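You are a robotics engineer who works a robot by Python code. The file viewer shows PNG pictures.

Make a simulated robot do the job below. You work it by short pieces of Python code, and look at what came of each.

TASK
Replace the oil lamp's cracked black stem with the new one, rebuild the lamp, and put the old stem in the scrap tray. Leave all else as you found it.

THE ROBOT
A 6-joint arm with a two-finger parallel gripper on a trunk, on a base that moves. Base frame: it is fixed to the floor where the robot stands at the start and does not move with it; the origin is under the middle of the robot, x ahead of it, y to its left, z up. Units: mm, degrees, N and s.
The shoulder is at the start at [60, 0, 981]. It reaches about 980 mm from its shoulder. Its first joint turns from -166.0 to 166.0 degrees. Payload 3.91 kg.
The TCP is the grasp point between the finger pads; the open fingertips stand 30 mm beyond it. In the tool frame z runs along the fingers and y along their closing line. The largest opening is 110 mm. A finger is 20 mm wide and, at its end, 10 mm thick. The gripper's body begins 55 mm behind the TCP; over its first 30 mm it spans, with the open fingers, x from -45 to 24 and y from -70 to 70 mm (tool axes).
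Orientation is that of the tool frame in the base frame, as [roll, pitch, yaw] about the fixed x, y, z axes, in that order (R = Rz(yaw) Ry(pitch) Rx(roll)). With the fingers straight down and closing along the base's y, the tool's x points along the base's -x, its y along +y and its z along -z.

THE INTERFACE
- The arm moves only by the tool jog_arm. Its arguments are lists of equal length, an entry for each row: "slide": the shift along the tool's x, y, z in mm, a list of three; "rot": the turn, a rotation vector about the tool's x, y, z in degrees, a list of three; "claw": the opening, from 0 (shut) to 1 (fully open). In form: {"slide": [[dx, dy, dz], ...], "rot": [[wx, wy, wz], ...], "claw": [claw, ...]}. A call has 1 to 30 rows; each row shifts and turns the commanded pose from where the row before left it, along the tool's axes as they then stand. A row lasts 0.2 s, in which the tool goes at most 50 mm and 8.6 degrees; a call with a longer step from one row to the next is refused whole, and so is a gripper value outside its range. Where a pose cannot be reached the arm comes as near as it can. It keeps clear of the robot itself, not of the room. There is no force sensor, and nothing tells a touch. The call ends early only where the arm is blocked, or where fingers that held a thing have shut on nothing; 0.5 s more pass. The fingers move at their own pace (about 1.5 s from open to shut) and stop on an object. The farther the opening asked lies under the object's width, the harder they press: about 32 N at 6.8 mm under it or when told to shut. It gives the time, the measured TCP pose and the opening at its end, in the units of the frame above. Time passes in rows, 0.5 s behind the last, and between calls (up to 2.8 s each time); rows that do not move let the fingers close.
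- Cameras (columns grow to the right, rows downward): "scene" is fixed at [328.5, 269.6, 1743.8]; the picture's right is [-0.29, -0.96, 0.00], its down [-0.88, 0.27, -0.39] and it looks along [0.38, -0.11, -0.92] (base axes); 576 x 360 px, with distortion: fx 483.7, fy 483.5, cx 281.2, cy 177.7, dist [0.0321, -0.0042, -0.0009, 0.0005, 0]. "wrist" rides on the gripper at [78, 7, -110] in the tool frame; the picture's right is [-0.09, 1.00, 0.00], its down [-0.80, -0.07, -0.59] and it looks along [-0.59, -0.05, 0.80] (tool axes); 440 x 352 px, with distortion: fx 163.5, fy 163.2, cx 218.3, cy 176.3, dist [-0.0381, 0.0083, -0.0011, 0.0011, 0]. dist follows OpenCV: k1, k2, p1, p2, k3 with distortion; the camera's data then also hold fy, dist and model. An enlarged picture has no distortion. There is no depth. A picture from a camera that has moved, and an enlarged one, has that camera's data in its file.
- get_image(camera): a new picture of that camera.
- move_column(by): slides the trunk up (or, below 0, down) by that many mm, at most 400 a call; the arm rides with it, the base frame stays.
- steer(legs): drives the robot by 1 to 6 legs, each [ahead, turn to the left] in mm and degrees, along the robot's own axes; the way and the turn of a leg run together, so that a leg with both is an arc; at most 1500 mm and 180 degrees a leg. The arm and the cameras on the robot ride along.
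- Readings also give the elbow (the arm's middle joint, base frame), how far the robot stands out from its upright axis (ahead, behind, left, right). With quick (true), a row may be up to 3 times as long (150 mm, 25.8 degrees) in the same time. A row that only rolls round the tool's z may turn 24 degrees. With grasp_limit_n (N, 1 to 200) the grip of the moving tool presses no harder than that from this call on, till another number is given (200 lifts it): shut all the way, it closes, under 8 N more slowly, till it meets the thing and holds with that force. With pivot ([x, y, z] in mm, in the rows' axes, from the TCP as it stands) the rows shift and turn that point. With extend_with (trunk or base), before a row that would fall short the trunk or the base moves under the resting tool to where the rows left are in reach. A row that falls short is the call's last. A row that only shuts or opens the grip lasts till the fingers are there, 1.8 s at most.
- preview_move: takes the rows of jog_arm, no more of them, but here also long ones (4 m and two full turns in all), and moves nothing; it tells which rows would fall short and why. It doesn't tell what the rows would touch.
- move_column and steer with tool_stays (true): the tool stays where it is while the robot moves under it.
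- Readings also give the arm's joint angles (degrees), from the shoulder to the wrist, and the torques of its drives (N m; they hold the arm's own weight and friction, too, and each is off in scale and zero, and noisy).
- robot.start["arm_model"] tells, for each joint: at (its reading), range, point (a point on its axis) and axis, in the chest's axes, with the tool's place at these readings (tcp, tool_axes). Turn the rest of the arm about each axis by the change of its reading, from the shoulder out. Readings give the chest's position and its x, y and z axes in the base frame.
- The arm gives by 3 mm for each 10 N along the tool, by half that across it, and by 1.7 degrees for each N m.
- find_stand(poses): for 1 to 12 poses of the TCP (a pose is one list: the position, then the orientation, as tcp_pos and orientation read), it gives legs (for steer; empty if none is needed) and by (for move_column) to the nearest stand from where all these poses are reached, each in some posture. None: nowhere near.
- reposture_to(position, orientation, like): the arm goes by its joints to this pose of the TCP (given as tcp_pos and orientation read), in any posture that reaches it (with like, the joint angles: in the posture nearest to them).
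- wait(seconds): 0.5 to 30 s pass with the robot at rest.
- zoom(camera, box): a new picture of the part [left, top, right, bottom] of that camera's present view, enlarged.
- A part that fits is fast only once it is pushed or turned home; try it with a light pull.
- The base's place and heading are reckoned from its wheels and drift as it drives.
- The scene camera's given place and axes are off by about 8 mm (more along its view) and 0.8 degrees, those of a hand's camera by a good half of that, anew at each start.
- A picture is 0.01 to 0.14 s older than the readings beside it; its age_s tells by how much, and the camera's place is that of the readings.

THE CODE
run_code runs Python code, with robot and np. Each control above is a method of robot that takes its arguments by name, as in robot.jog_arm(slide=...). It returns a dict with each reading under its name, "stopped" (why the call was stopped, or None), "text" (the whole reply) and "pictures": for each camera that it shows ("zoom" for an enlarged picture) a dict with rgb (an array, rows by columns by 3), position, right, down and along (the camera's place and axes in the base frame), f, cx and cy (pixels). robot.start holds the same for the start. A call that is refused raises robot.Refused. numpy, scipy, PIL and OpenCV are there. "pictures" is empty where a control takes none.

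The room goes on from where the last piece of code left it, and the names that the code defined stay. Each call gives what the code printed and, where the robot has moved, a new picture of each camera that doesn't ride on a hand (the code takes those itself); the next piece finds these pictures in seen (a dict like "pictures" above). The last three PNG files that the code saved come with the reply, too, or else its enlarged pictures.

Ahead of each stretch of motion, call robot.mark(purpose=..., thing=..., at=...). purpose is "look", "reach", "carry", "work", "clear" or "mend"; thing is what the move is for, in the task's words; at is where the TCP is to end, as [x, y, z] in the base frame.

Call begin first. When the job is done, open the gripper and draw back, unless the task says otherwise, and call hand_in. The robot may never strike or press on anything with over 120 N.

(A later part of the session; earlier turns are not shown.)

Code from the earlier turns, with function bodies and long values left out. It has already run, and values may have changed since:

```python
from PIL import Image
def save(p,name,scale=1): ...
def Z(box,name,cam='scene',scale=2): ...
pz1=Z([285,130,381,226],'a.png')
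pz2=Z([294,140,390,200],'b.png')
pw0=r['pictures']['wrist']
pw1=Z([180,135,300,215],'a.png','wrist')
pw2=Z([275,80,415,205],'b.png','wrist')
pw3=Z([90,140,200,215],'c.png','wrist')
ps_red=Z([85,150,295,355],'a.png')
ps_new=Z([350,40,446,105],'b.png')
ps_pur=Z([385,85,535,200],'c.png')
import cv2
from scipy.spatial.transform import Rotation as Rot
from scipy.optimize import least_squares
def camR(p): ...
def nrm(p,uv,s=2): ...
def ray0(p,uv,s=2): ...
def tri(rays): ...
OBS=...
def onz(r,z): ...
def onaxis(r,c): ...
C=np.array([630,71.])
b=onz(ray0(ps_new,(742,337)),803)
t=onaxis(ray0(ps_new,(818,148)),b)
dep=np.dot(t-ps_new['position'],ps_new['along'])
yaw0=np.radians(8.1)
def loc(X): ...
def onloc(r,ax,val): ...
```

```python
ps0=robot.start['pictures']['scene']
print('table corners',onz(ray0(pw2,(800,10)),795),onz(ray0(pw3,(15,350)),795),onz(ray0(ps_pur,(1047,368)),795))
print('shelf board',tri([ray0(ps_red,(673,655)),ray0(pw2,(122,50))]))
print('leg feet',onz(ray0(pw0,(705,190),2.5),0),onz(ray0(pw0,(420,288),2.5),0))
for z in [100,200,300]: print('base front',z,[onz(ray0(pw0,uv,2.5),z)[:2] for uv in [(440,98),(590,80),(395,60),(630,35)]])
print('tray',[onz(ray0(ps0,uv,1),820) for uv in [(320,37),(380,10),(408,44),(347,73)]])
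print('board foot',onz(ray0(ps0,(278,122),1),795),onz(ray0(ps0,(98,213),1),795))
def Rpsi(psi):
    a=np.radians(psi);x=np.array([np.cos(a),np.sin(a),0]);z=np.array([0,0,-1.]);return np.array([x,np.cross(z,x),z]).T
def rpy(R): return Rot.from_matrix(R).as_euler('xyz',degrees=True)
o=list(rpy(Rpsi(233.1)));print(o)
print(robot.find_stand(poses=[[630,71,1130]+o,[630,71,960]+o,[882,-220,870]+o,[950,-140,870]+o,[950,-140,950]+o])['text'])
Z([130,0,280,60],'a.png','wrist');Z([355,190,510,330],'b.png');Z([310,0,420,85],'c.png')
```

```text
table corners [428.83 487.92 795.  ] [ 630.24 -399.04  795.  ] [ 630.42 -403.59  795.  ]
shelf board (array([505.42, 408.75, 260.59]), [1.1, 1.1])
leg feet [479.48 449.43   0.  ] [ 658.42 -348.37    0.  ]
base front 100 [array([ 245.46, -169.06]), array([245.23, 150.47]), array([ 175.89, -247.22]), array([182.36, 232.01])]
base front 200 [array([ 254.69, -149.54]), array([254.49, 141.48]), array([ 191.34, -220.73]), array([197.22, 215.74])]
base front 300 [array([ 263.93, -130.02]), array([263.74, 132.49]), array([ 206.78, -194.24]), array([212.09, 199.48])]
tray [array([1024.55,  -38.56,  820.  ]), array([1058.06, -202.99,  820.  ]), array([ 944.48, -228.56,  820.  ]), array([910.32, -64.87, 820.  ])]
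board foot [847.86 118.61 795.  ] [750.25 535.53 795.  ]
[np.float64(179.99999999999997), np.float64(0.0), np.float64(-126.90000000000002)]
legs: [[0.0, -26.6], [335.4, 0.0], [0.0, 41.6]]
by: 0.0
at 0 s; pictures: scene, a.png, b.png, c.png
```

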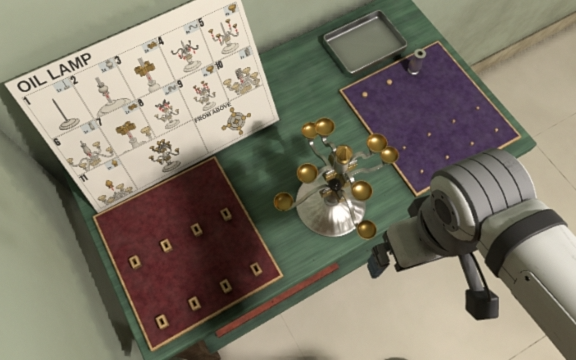

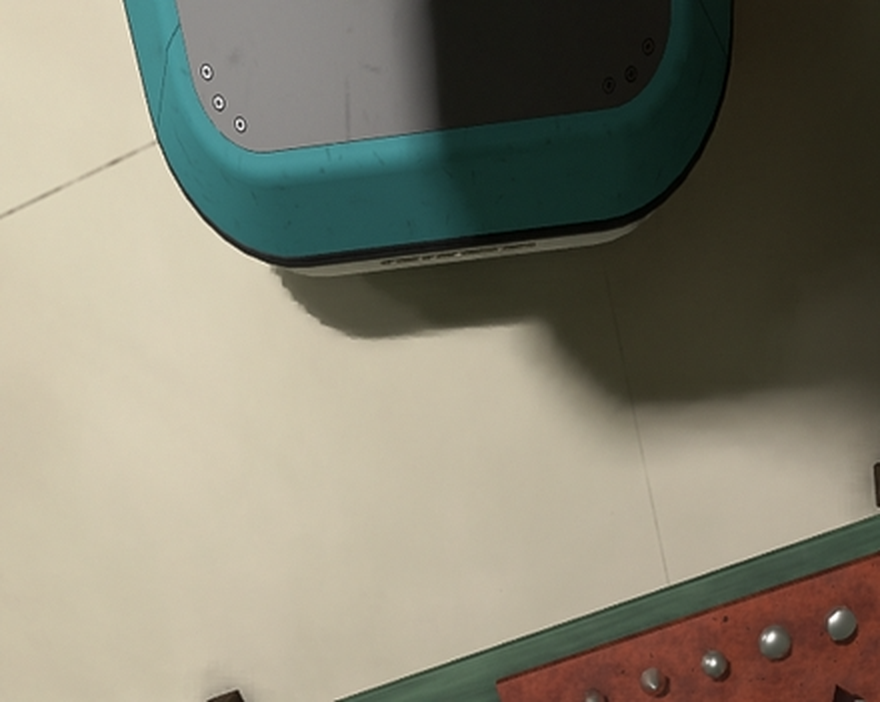

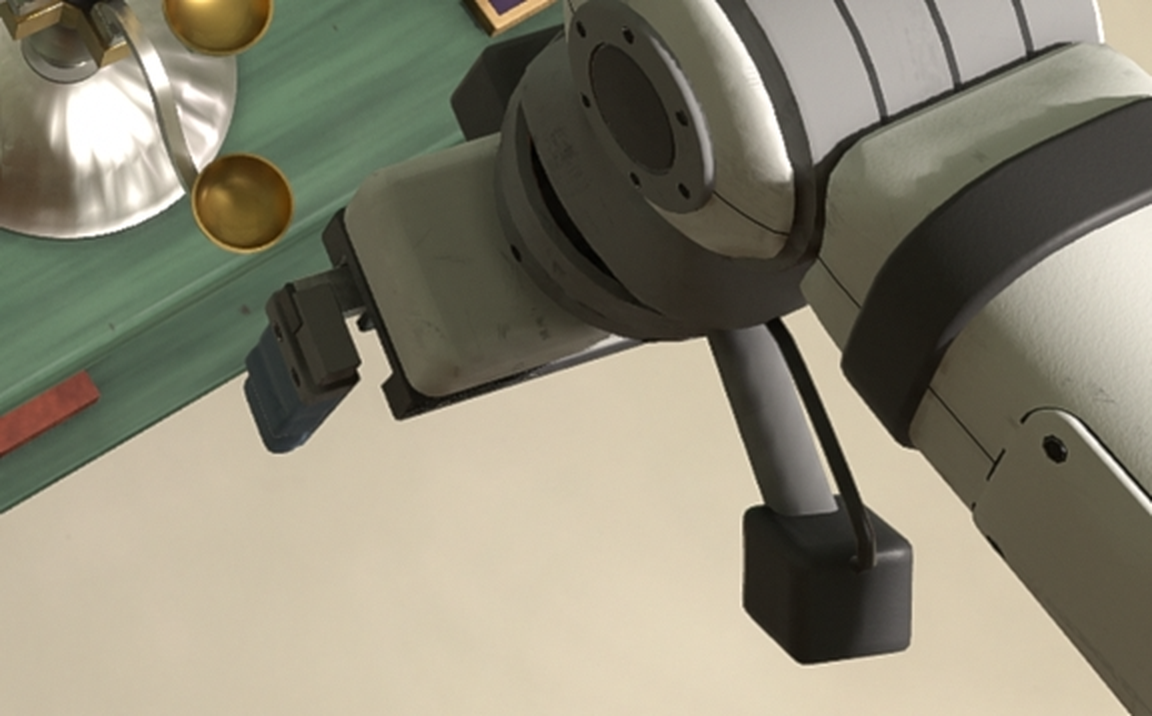

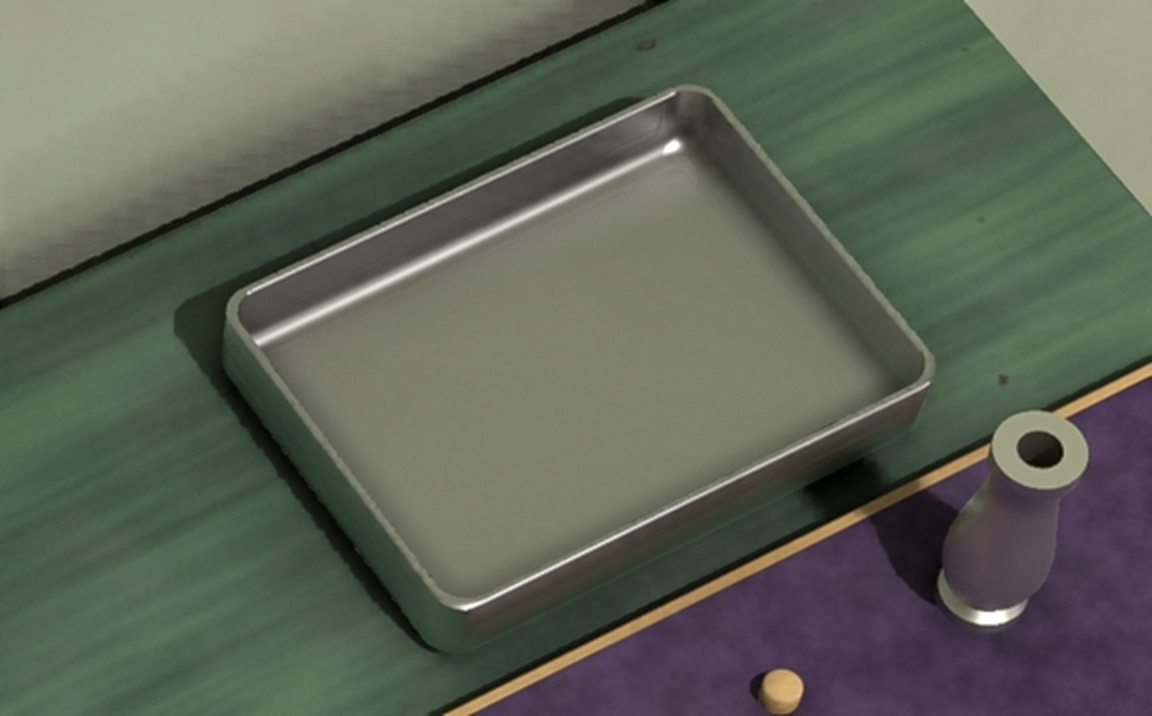

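```python
def Rof(r): return Rot.from_euler('xyz',r['orientation'],degrees=True).as_matrix()
P0=np.array(robot.start['tcp_pos']);R0=Rof(robot.start)
def prev(wps,P,R):
    sl=[];ro=[]
    for p,Rn in wps:
        p=np.array(p,float)
        sl.append((R.T@(p-P)).tolist());ro.append(Rot.from_matrix(R.T@Rn).as_rotvec(degrees=True).tolist());P,R=p,Rn
    return robot.preview_move(slide=sl,rot=ro,claw=[1]*len(sl))['text']
Rg=Rpsi(233.1)
for x0 in [200,220]:
    s=np.array([x0,0,0])
    print(prev([(np.array(p)-s,Rg) for p in [[630,71,1130],[630,71,960],[630,71,1130],[760,-150,1100],[965,-115,930],[965,-115,865],[965,-115,930],[882,-220,930],[882,-220,865]]],P0,R0))
```

```text
every row is in reach
every row is in reach
at 0 s; pictures: scene
```

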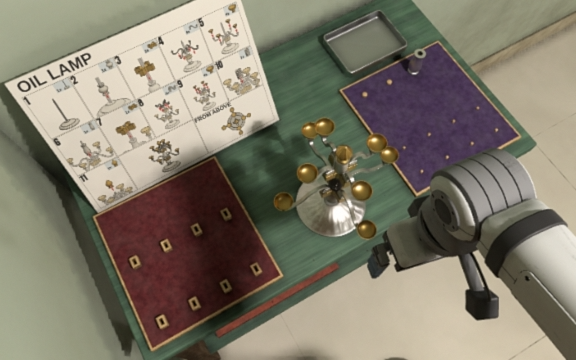

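```python
import time, pickle
LAST=robot.start
def big(cam,box,zf=6):
    W,H,f0={'scene':(576,360,483.7),'wrist':(440,352,163.5)}[cam]
    tw,th=W/zf,H/zf
    nx=max(1,int(np.ceil((box[2]-box[0]-tw)/(tw*.9)))+1);ny=max(1,int(np.ceil((box[3]-box[1]-th)/(th*.9)))+1)
    ts=[]
    for y in np.linspace(box[1],max(box[1],box[3]-th),ny):
        for x in np.linspace(box[0],max(box[0],box[2]-tw),nx):
            ts.append(robot.zoom(camera=cam,box=[int(x),int(y),min(W,int(x+tw)),min(H,int(y+th))])['pictures']['zoom'])
    F=f0*zf
    x0=min(-t['cx']/t['f'] for t in ts);x1=max((t['rgb'].shape[1]-t['cx'])/t['f'] for t in ts)
    y0=min(-t['cy']/t['f'] for t in ts);y1=max((t['rgb'].shape[0]-t['cy'])/t['f'] for t in ts)
    cx,cy=round(-x0*F),round(-y0*F);w,h=int((x1-x0)*F),int((y1-y0)*F)
    acc=np.zeros((h,w,3),np.float32);wt=np.zeros((h,w),np.float32)
    for t in ts:
        s=F/t['f'];M=np.array([[s,0,cx-s*t['cx']],[0,s,cy-s*t['cy']]])
        m=np.zeros(t['rgb'].shape[:2],np.float32);m[3:-3,3:-3]=1
        mm=cv2.warpAffine(m,M,(w,h));acc+=cv2.warpAffine(t['rgb'].astype(np.float32),M,(w,h),flags=cv2.INTER_CUBIC)*mm[...,None];wt+=mm
    p={k:ts[0][k] for k in ['position','right','down','along']}
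    p.update(rgb=np.clip(acc/np.maximum(wt,1e-6)[...,None],0,255).astype(np.uint8),f=F,cx=cx,cy=cy,cam=cam,P=np.array(LAST['tcp_pos']),R=Rof(LAST),open=LAST['opening'])
    return p
t=time.time()
S0=big('scene',[85,0,540,355]);print(time.time()-t,S0['rgb'].shape)
W0=big('wrist',[90,80,410,240]);print(time.time()-t,W0['rgb'].shape)
save(S0,'a.png',.5);save(W0,'b.png')
```

```text
34.42871356010437 (2122, 2719, 3)
43.46234917640686 (1011, 1990, 3)
at 0 s; pictures: a.png, b.png
```

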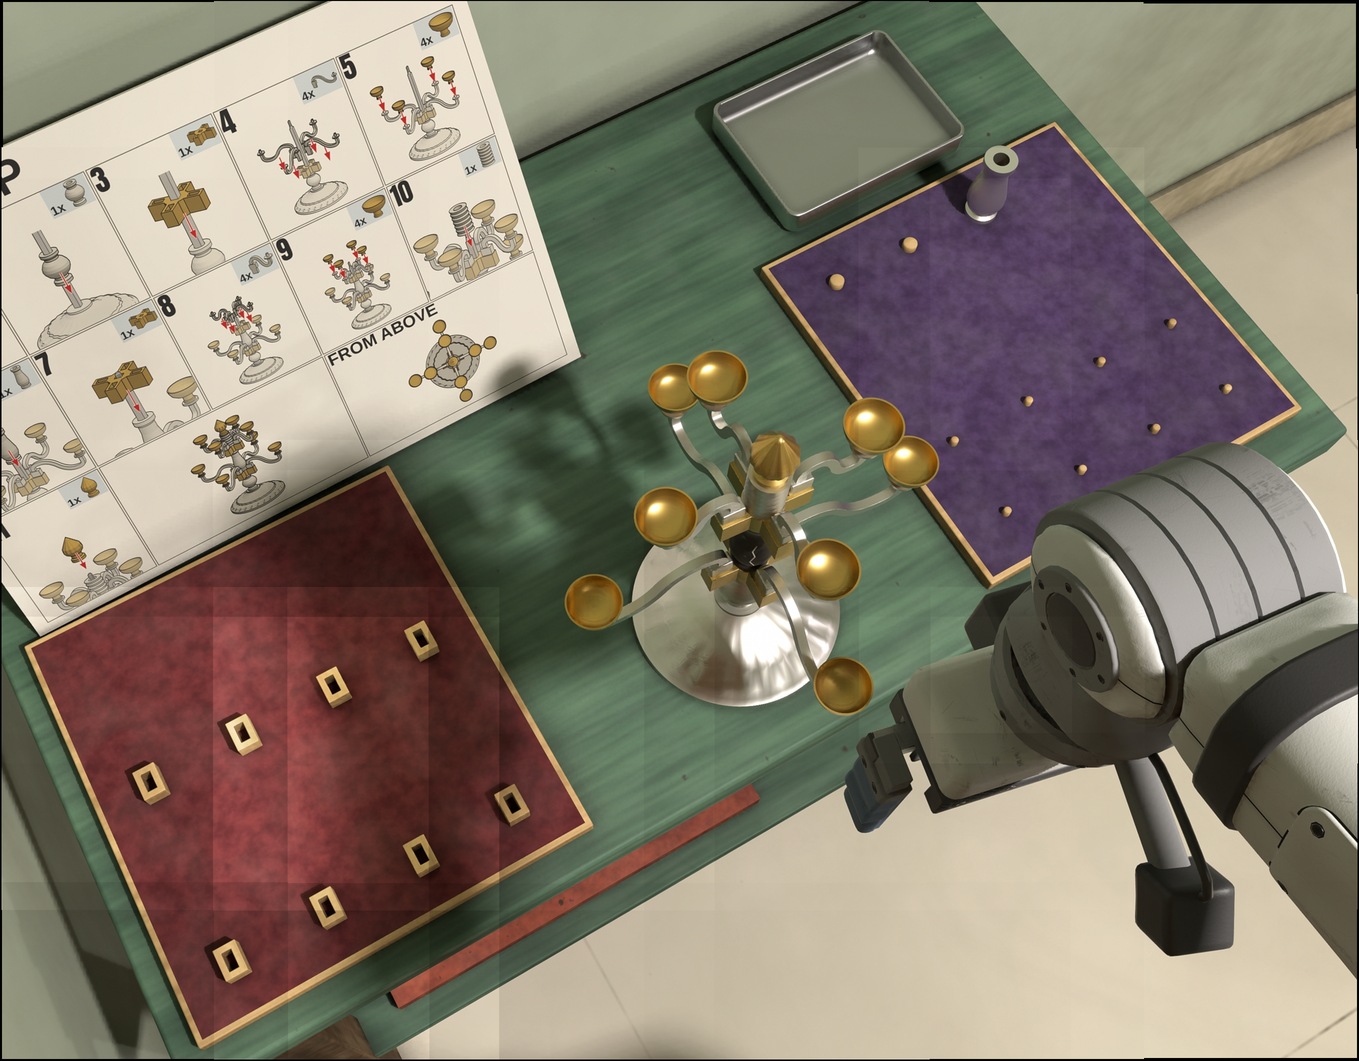

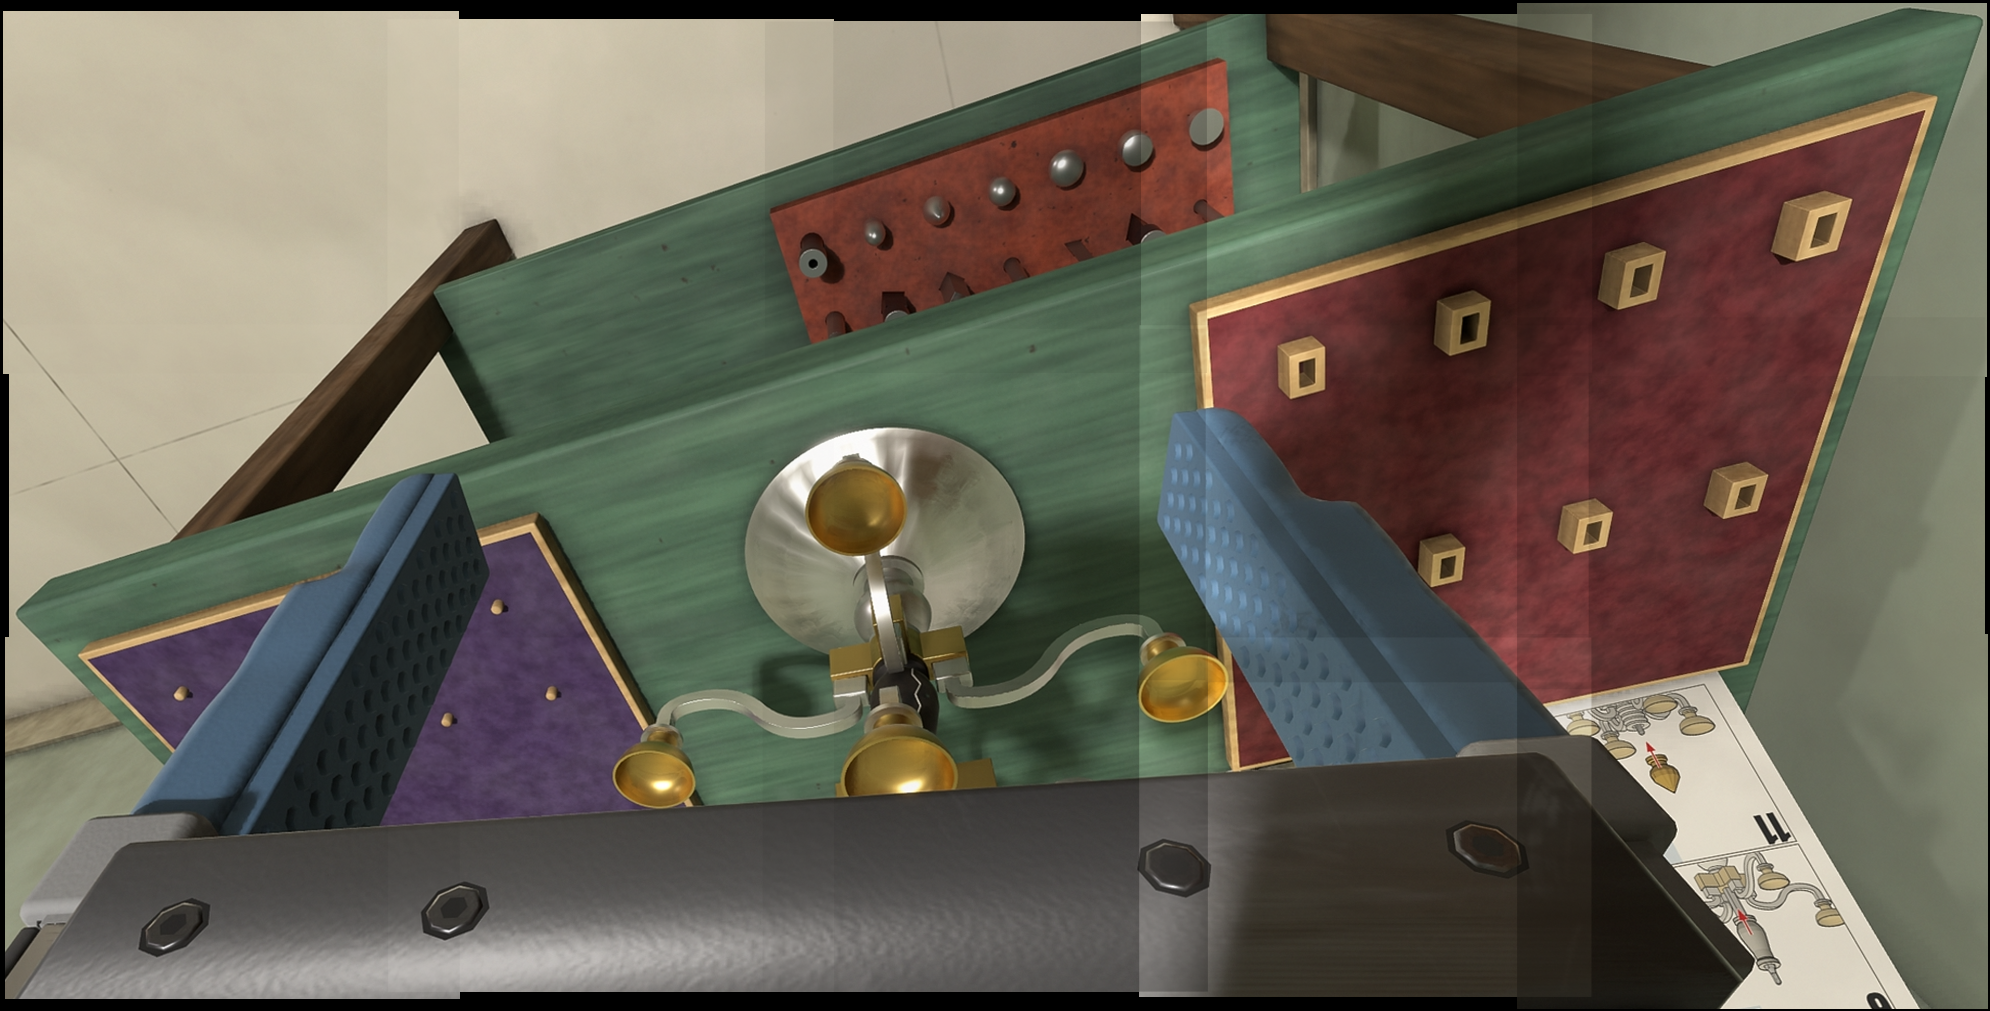

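```python
Rc0=W0['R'].T@camR(W0);tc0=W0['R'].T@(W0['position']-W0['P']);print(Rc0.round(4),tc0)
for uv,y in [((458,476),-55),((490,573),-55),((251,833),-55),((383,824),-55),((1174,414),55),((1158,520),55),((1423,760),55),((1296,765),55)]:
    d=Rc0@nrm(W0,uv,1);print(uv,tc0+d*(y-tc0[1])/d[1])
def crop(p,box,name,s=3,pts=(),grid=50):
    x0,y0,x1,y1=[int(v) for v in box]
    M=np.array([[s,0,-x0*s],[0,s,-y0*s]],float)
    im=cv2.warpAffine(p['rgb'],M,(int((x1-x0)*s),int((y1-y0)*s)),flags=cv2.INTER_CUBIC)
    for u,v in pts: cv2.circle(im,(int(round((u-x0)*s)),int(round((v-y0)*s))),1,(255,0,0),-1)
    if name: Image.fromarray(im).save(name)
    return im
crop(W0,[380,440,580,640],'a.png',5);crop(W0,[1100,380,1300,580],'b.png',5);crop(S0,[1660,1400,1960,1700],'c.png',3)
```

```text
[[-0.09 -0.8  -0.59]
 [ 1.   -0.07 -0.05]
 [-0.   -0.59  0.8 ]] [  78.4     7.51 -111.31]
(458, 476) [  4.19 -55.    32.6 ]
(490, 573) [-15.36 -55.    32.51]
(251, 833) [  5. -55. -44.]
(383, 824) [-15.94 -55.   -24.68]
(1174, 414) [14.28 55.   14.27]
(1158, 520) [-2.98 55.   14.2 ]
(1423, 760) [ 14.44  55.   -52.74]
(1296, 765) [ -3.34  55.   -36.03]
at 0 s; pictures: a.png, b.png, c.png
```

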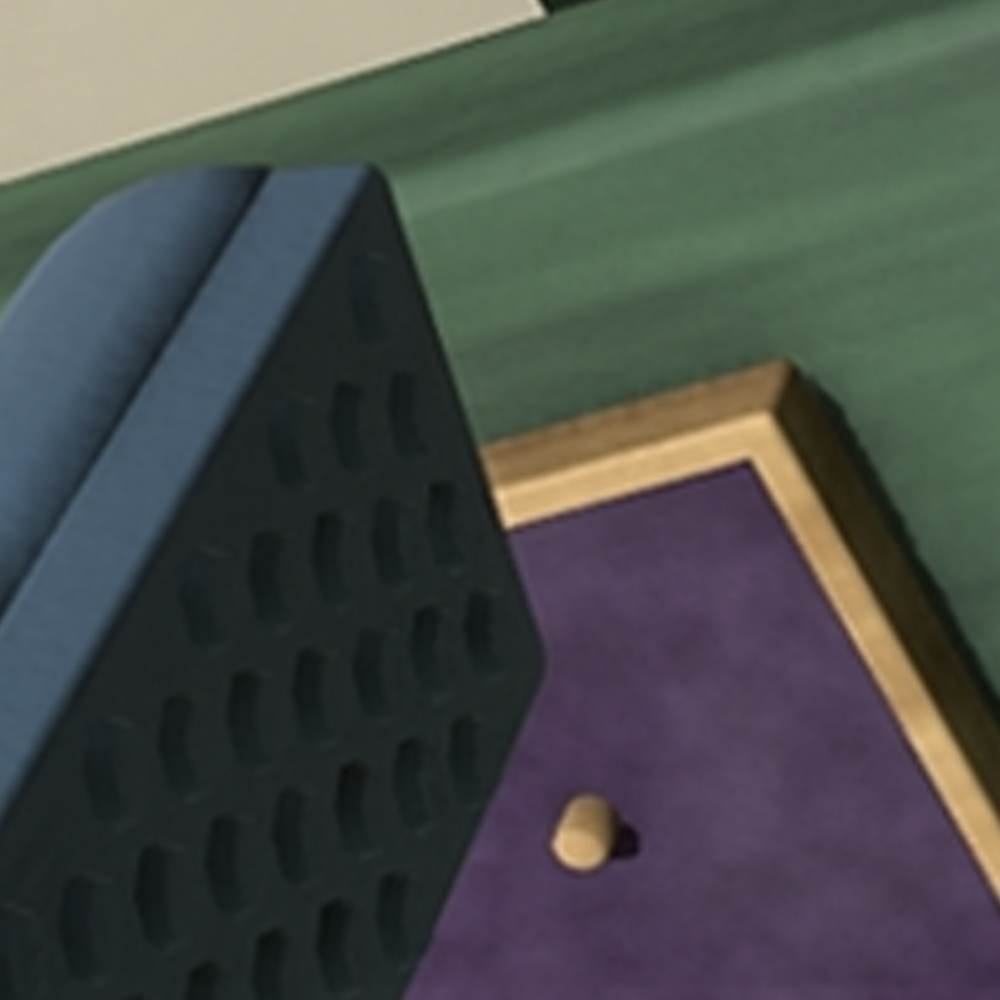

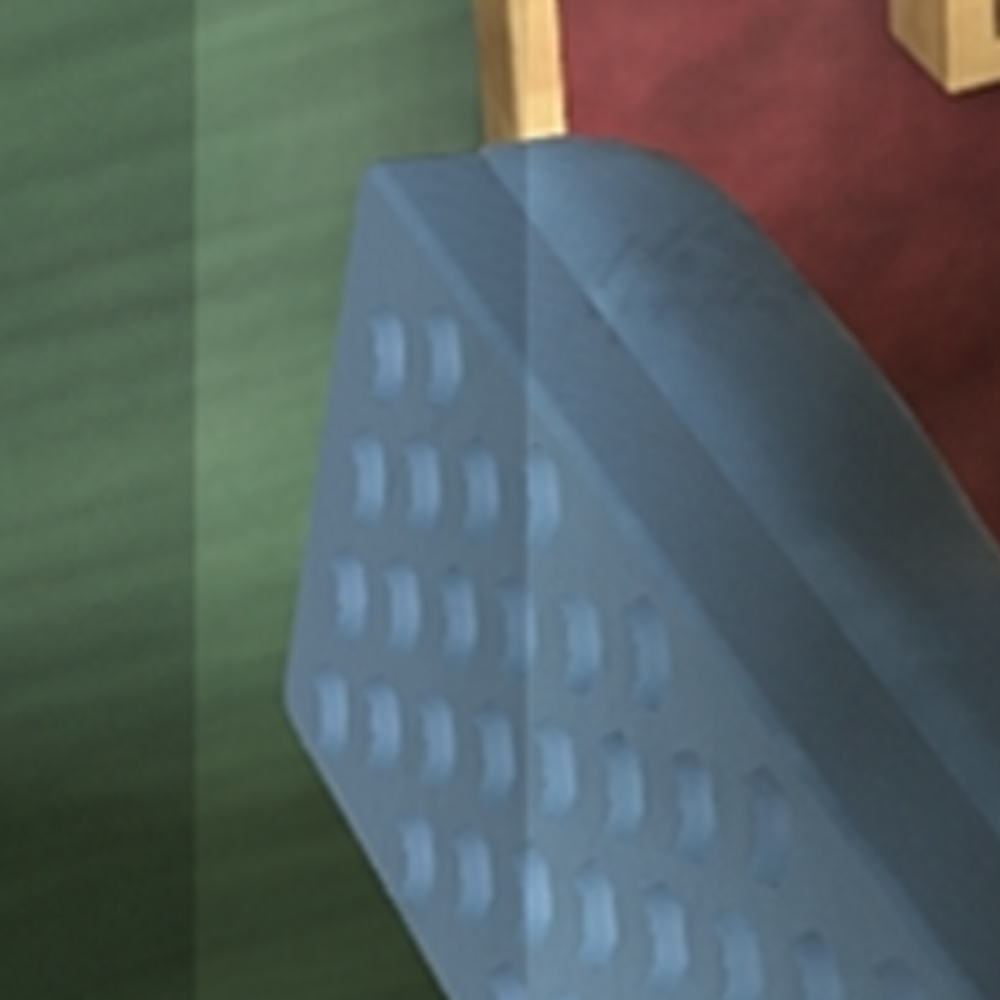

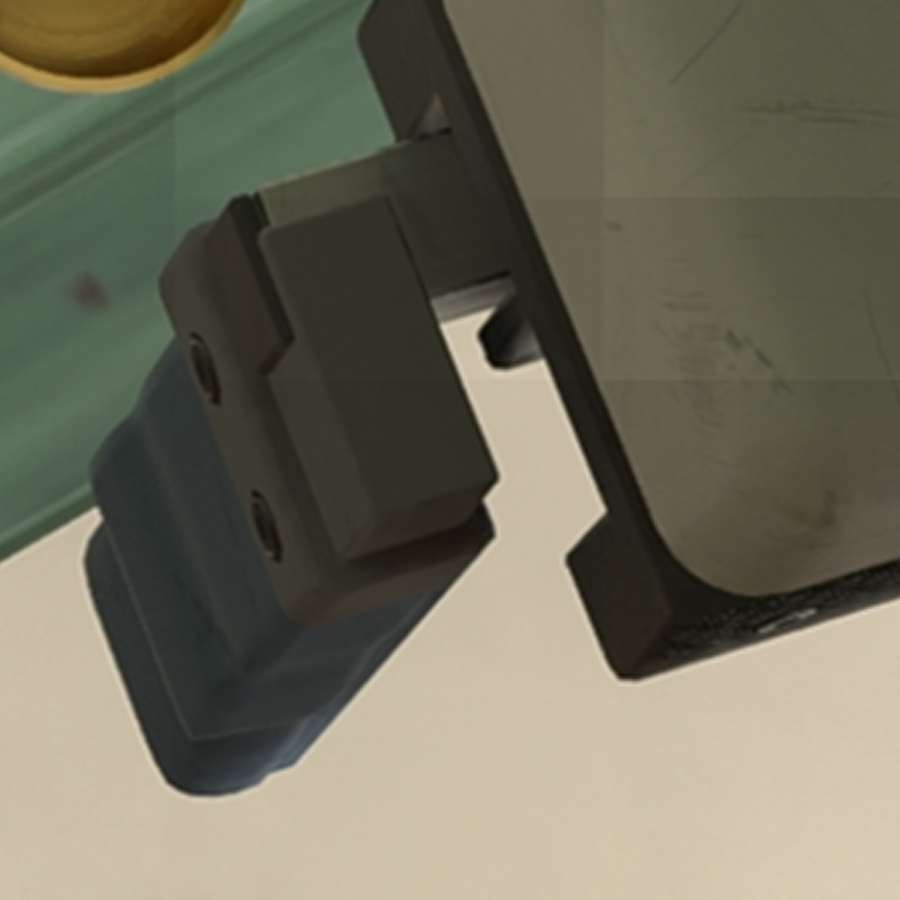

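```python
robot.mark(purpose='reach',thing='finial of the oil lamp',at=[627,42,1110])
LAST=robot.steer(legs=[[200,0]]);print(LAST['text'])
W1=big('wrist',[40,20,410,225]);save(W1,'a.png',.75);print(W1['rgb'].shape, W1['R'].T@(W1['position']-W1['P']))
```

```text
clock: 1.9
tcp_pos: [627.0, 41.6, 1109.4]
orientation: [-180.0, 0.0, 179.8]
opening: 110.1
joint angles: [-6.5, -4.8, 0.0, 111.2, 0.0, 73.6, 6.5]
joint torques: [-0.33, -7.78, 0.35, -7.97, -0.11, -0.09, -0.03]
elbow: [261.9, 1.7, 1383.8]
trunk travel left (down, up): [-406.0, 204.0]
robot x, y, heading: [199.7, 0.9, -0.2]
stands out: [472.0, 260.0, 263.0, 263.0]
chest position: [199.5, 0.3, 980.9]
chest axes: [[1.0, -0.0035, 0.0005], [0.0035, 1.0, 0.0], [-0.0005, 0.0, 1.0]]
(1292, 2317, 3) [  77.23    7.73 -112.  ]
at 2 s; pictures: scene, a.png
```

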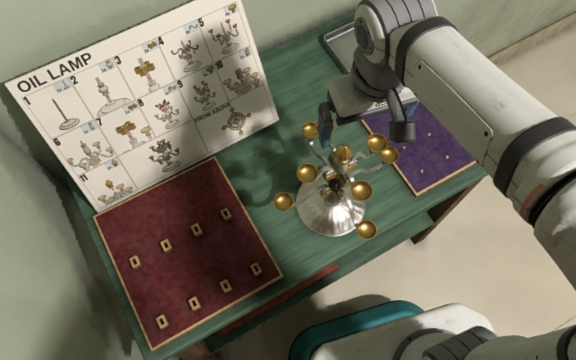

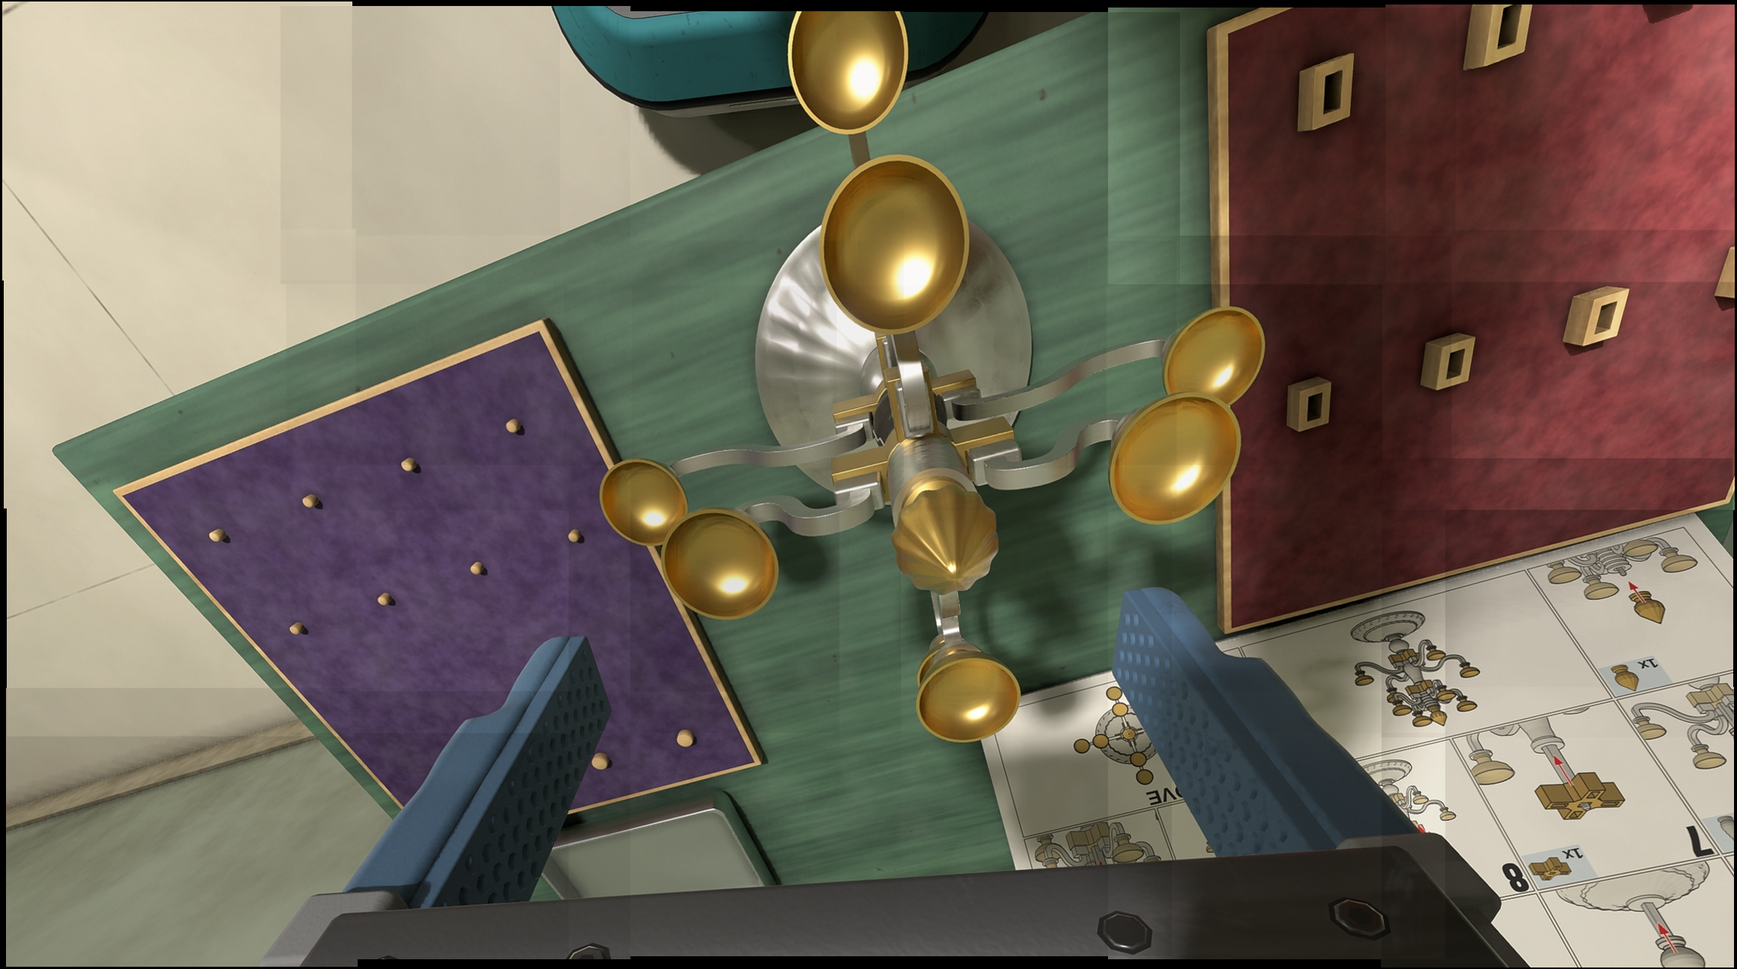

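```python
S1=big('scene',[290,85,400,200]);save(S1,'a.png',1.5)
VIEWS={'S0':S0,'W0':W0,'W1':W1}
def sc(d,s): return {k:((v[0]+.5)/s-.5,(v[1]+.5)/s-.5) for k,v in d.items()}
PT={}
PT['W1']=sc(dict(LN=(848,52),UN=(895,244),LL=(1214,356),UL=(1175,458),LR=(644,502),UR=(720,563),UF=(969,697),tip=(954,578),p1=(513,425),p2=(408,464),p3=(309,500),p4=(216,535),p5=(574,536),p6=(477,569),p7=(384,599),p8=(296,629),b1=(685,739),b2=(600,762),pc1=(539,332),pc2=(126,493),pc4=(754,760),rc1=(1228,33),rc4=(1231,625),rc3=(1726,499),s1=(1333,90),s5=(1314,404),s6=(1457,361),s7=(1608,316)),.75)
PT['S0']=sc(dict(LN=(843,686),UN=(828,569),LL=(594,601),UL=(666,516),LR=(911,461),UR=(874,425),UF=(717,377),tip=(778,440),p1=(1007,510),p2=(1083,468),p3=(1155,427),p4=(1228,387),p5=(954,440),p6=(1029,400),p7=(1101,360),p8=(1172,322),b1=(837,280),b2=(910,243),pc1=(992,577),pc2=(1293,406),pc4=(768,269),rc1=(586,823),rc2=(204,1040),rc3=(32,650),rc4=(386,473),s1=(512,802),s2=(421,854),s3=(327,906),s4=(231,960),s5=(421,639),s6=(332,685),s7=(242,733),s8=(149,781)),.5)
PT['W0']=dict(LN=(856,510),LL=(1183,685),LR=(654,779),s1=(1307,371),s2=(1469,326),s3=(1642,278),s4=(1823,228),s6=(1447,564),s7=(1593,530),s8=(1747,494),rc1=(1207,316),rc2=(1924,110),rc3=(1744,661),pc1=(530,532),pc2=(90,658),p1=(497,609),p5=(551,695),p6=(447,722),p4=(180,695))
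FING=[((380+378/5,440+162/5),(10,-55,30)),((380+548/5,440+662/5),(-10,-55,30)),((1100+366/5,380+162/5),(10,55,30)),((1100+283/5,380+703/5),(-10,55,30))]
def rv(v): return Rot.from_rotvec(v,degrees=True).as_matrix()
def pj(p,R,t,X):
    Y=(np.atleast_2d(X)-t)@R;return np.c_[Y[:,0]/Y[:,2]*p['f']+p['cx'],Y[:,1]/Y[:,2]*p['f']+p['cy']]
names=sorted(PT['S0'])
X0=np.array([tri([ray0(VIEWS[v],PT[v][n],1) for v in PT if n in PT[v]])[0] for n in names])
Rs0=camR(S0);ts0=np.array(S0['position']);tc0=np.array([78,7,-110.5])
def res(x,show=False):
    Rs=rv(x[0:3])@Rs0;ts=ts0+x[3:6];Rc=rv(x[6:9])@Rc0;tc=tc0+x[9:12]
    X=dict(zip(names,x[18:].reshape(-1,3)))
    Rw0=rv(x[12:15])@W0['R'];Pw0=W0['P']+x[15:18]
    cams={'S0':(Rs,ts),'W0':(Rw0@Rc,Pw0+Rw0@tc),'W1':(W1['R']@Rc,W1['P']+W1['R']@tc)}
    out=[x[0:3]/.8,x[3:6]/10,x[6:9]/.4,x[9:12]/4,x[12:15]/[.1,.1,.5],x[15:18]/[4,4,.5]]
    for v in PT:
        e=pj(VIEWS[v],*cams[v],np.array([X[n] for n in PT[v]]))-np.array(list(PT[v].values()));out.append(e.ravel()/1.5)
        if show: print(v,np.sqrt((e**2).mean()),np.abs(e).max())
    e=pj(W0,Rc,tc,np.array([f[1] for f in FING]))-np.array([f[0] for f in FING]);out.append(e.ravel()/2)
    if show: print(e);print(X)
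    return np.concatenate(out)
sol=least_squares(res,np.r_[np.zeros(18),X0.ravel()]);print(sol.x[:18]);res(sol.x,True)
```

```text
[ 0.31  0.03 -0.26 -3.02 -8.59 -9.87  0.13  0.09  0.18  0.48 -2.44  4.75  0.12  0.06 -0.16 -4.92  0.57 -0.04]
W1 0.9042900583418937 3.8656784941523483
S0 1.1278788937819315 5.577897214557424
W0 0.6500914678819011 2.009266597885812
[[-0.09 -2.8 ]
 [ 1.21  2.43]
 [-0.52 -2.41]
 [-0.66  2.99]]
{'LL': array([607.64, 173.14, 927.25]), 'LN': array([516.16,  51.59, 927.94]), 'LR': array([638.29, -40.06, 927.92]), 'UF': array([ 687.14,   75.78, 1010.87]), 'UL': array([ 614.22,  130.38, 1011.73]), 'UN': array([ 559.03,   57.85, 1012.78]), 'UR': array([ 630.61,    3.61, 1015.35]), 'b1': array([842.74, -90.79, 804.01]), 'b2': array([ 856.13, -154.89,  805.37]), 'p1': array([ 629.61, -134.35,  807.98]), 'p2': array([ 644.61, -200.24,  804.23]), 'p3': array([ 656.82, -259.81,  810.13]), 'p4': array([ 672.02, -326.43,  806.38]), 'p5': array([ 691.9 , -121.58,  805.95]), 'p6': array([ 705.59, -184.98,  806.64]), 'p7': array([ 719.67, -248.58,  806.58]), 'p8': array([ 733.3 , -311.77,  807.31]), 'pc1': array([ 589.36, -108.22,  800.3 ]), 'pc2': array([ 645.84, -367.37,  801.01]), 'pc4': array([873.28, -48.13, 793.98]), 'rc1': array([510.48, 209.86, 799.61]), 'rc2': array([453.32, 470.8 , 800.22]), 'rc3': array([734.53, 533.14, 799.2 ]), 'rc4': array([791.45, 271.69, 797.86]), 's1': array([533.81, 251.39, 813.72]), 's2': array([519.66, 315.28, 813.22]), 's3': array([505.72, 379.24, 813.5 ]), 's4': array([491.83, 442.96, 812.99]), 's5': array([658.12, 279.14, 811.57]), 's6': array([644.25, 343.35, 812.2 ]), 's7': array([630.25, 406.99, 812.68]), 's8': array([616.51, 470.75, 813.05]), 'tip': array([ 625.45,   66.61, 1048.17])}
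at 2 s; pictures: a.png
```

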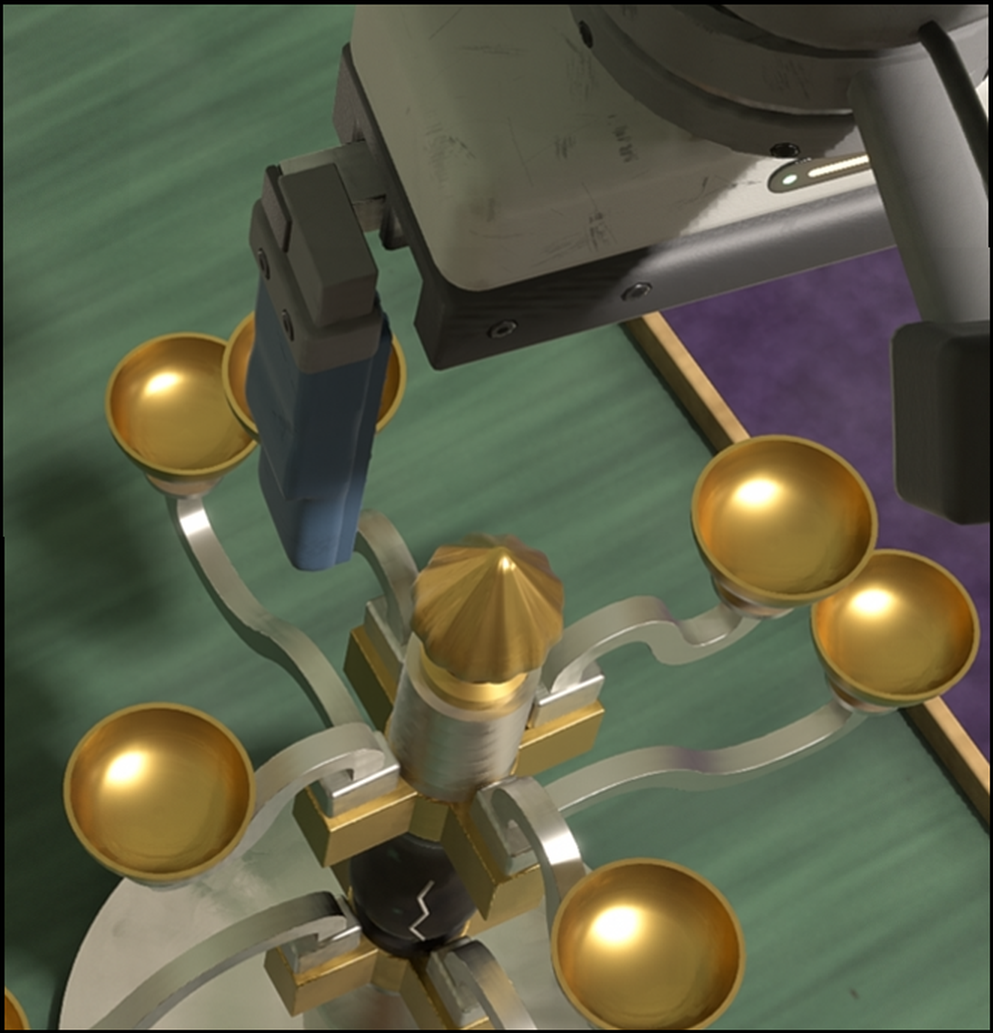

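```python
CP=np.array(LAST['tcp_pos'],float);CR=Rof(LAST);CL=1.0
LOG=[]
def plan(wps,Rn=None,amax=450,blend=30,rot=(0,1)):
    # wps: list of (pos, speed mm/s on the leg that ends there)
    pts=[CP.copy()]+[np.array(w[0],float) for w in wps];vs=[w[1] for w in wps]
    path=[pts[0]];vl=[vs[0]]
    def line(a,b,v):
        n=max(2,int(np.linalg.norm(b-a)/.25))
        for t in np.linspace(0,1,n+1)[1:]: path.append(a+(b-a)*t);vl.append(v)
    cur=pts[0]
    for i in range(1,len(pts)):
        if i<len(pts)-1:
            a,b=pts[i]-pts[i-1],pts[i+1]-pts[i];la,lb=np.linalg.norm(a),np.linalg.norm(b)
            bl=wps[i-1][2] if len(wps[i-1])>2 else blend
            A=pts[i]-a/la*min(bl,la*.499);B=pts[i]+b/lb*min(bl,lb*.499)
            line(cur,A,vs[i-1])
            for t in np.linspace(0,1,81)[1:]:
                path.append((1-t)**2*A+2*t*(1-t)*pts[i]+t*t*B);vl.append(vs[i-1] if t<.5 else vs[i])
            cur=B
        else: line(cur,pts[i],vs[i-1])
    path=np.array(path);v=np.array(vl,float);ds=np.linalg.norm(np.diff(path,axis=0),axis=1)+1e-9;v[0]=v[-1]=0
    for i in range(1,len(v)): v[i]=min(v[i],np.sqrt(v[i-1]**2+2*amax*ds[i-1]))
    for i in range(len(v)-2,-1,-1): v[i]=min(v[i],np.sqrt(v[i+1]**2+2*amax*ds[i]))
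    T=np.r_[0,np.cumsum(2*ds/(v[1:]+v[:-1]))]
    w=np.zeros(3) if Rn is None else Rot.from_matrix(CR.T@Rn).as_rotvec(degrees=True)
    n=int(max(1,np.ceil(T[-1]/.2),np.ceil(np.linalg.norm(w)/8.0/(rot[1]-rot[0]))))
    out=[]
    for k in range(1,n+1):
        t=T[-1]*k/n;p=np.array([np.interp(t,T,path[:,j]) for j in range(3)])
        out.append((p,CR@rv(w*np.clip((k/n-rot[0])/(rot[1]-rot[0]),0,1))))
    return out
def send(poses,claws,**kw):
    global CP,CR,CL,LAST
    assert len(poses)<=30,len(poses)
    sl=[];ro=[];P,R=CP,CR
    for p,Rn in poses:
        sl.append((R.T@(p-P)).tolist());ro.append(Rot.from_matrix(R.T@Rn).as_rotvec(degrees=True).tolist());P,R=p,Rn
    LAST=robot.jog_arm(slide=sl,rot=ro,claw=[float(c) for c in claws],**kw)
    CP,CR,CL=P.copy(),R.copy(),claws[-1]
    LOG.append((CP.copy(),CR.copy(),{k:v for k,v in LAST.items() if k!='pictures'}))
    print('rows',len(poses),'t',LAST['clock'],'cmd',CP,'err',np.array(LAST['tcp_pos'])-CP,'rot err',Rot.from_matrix(Rof(LAST)@CR.T).as_rotvec(degrees=True),'open',LAST['opening'],'stopped',LAST['stopped'])
    print('   q',LAST['joint angles'],'tau',LAST['joint torques'],'trunk',LAST['trunk travel left (down, up)'])
    return LAST
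def move(wps,Rn=None,op=None,op_from=0,amax=450,blend=30,rot=(0,1),**kw):
    ps=plan(wps,Rn,amax,blend,rot)
    cl=[CL if (op is None or i/len(ps)<op_from) else op/110 for i in range(len(ps))]
    return send(ps,cl,**kw)
def grip(op,**kw): return send([(CP,CR)],[op/110],**kw)
def wview(name,box=[40,20,410,225]):
    p=big('wrist',box);p['CP']=CP.copy();p['CR']=CR.copy();p['q']=LAST['joint angles'];VIEWS[name]=p;return p
W1['CP']=CP.copy();W1['CR']=CR.copy();W1['q']=LAST['joint angles']
robot.mark(purpose='reach',thing='finial of the oil lamp',at=[623,66.6,1088])
move([([623,66.6,1088],100)],Rg,op=48)
W2=wview('W2');save(W2,'a.png',.75);print(W2['R'].T@(W2['position']-W2['P']))
```

```text
rows 7 t 3.7 cmd [ 623.    66.6 1088. ] err [0.1 0.5 0.3] rot err [-0.22  0.04  0.2 ] open 48.0 stopped None
   q [-10.5, -4.2, 0.0, 113.9, -0.2, 70.3, -42.9] tau [0.18, -7.97, 0.33, -8.85, 0.03, -0.1, -0.05] trunk [-406.0, 204.0]
[  77.07    6.13 -111.94]
at 4 s; pictures: scene, a.png
```

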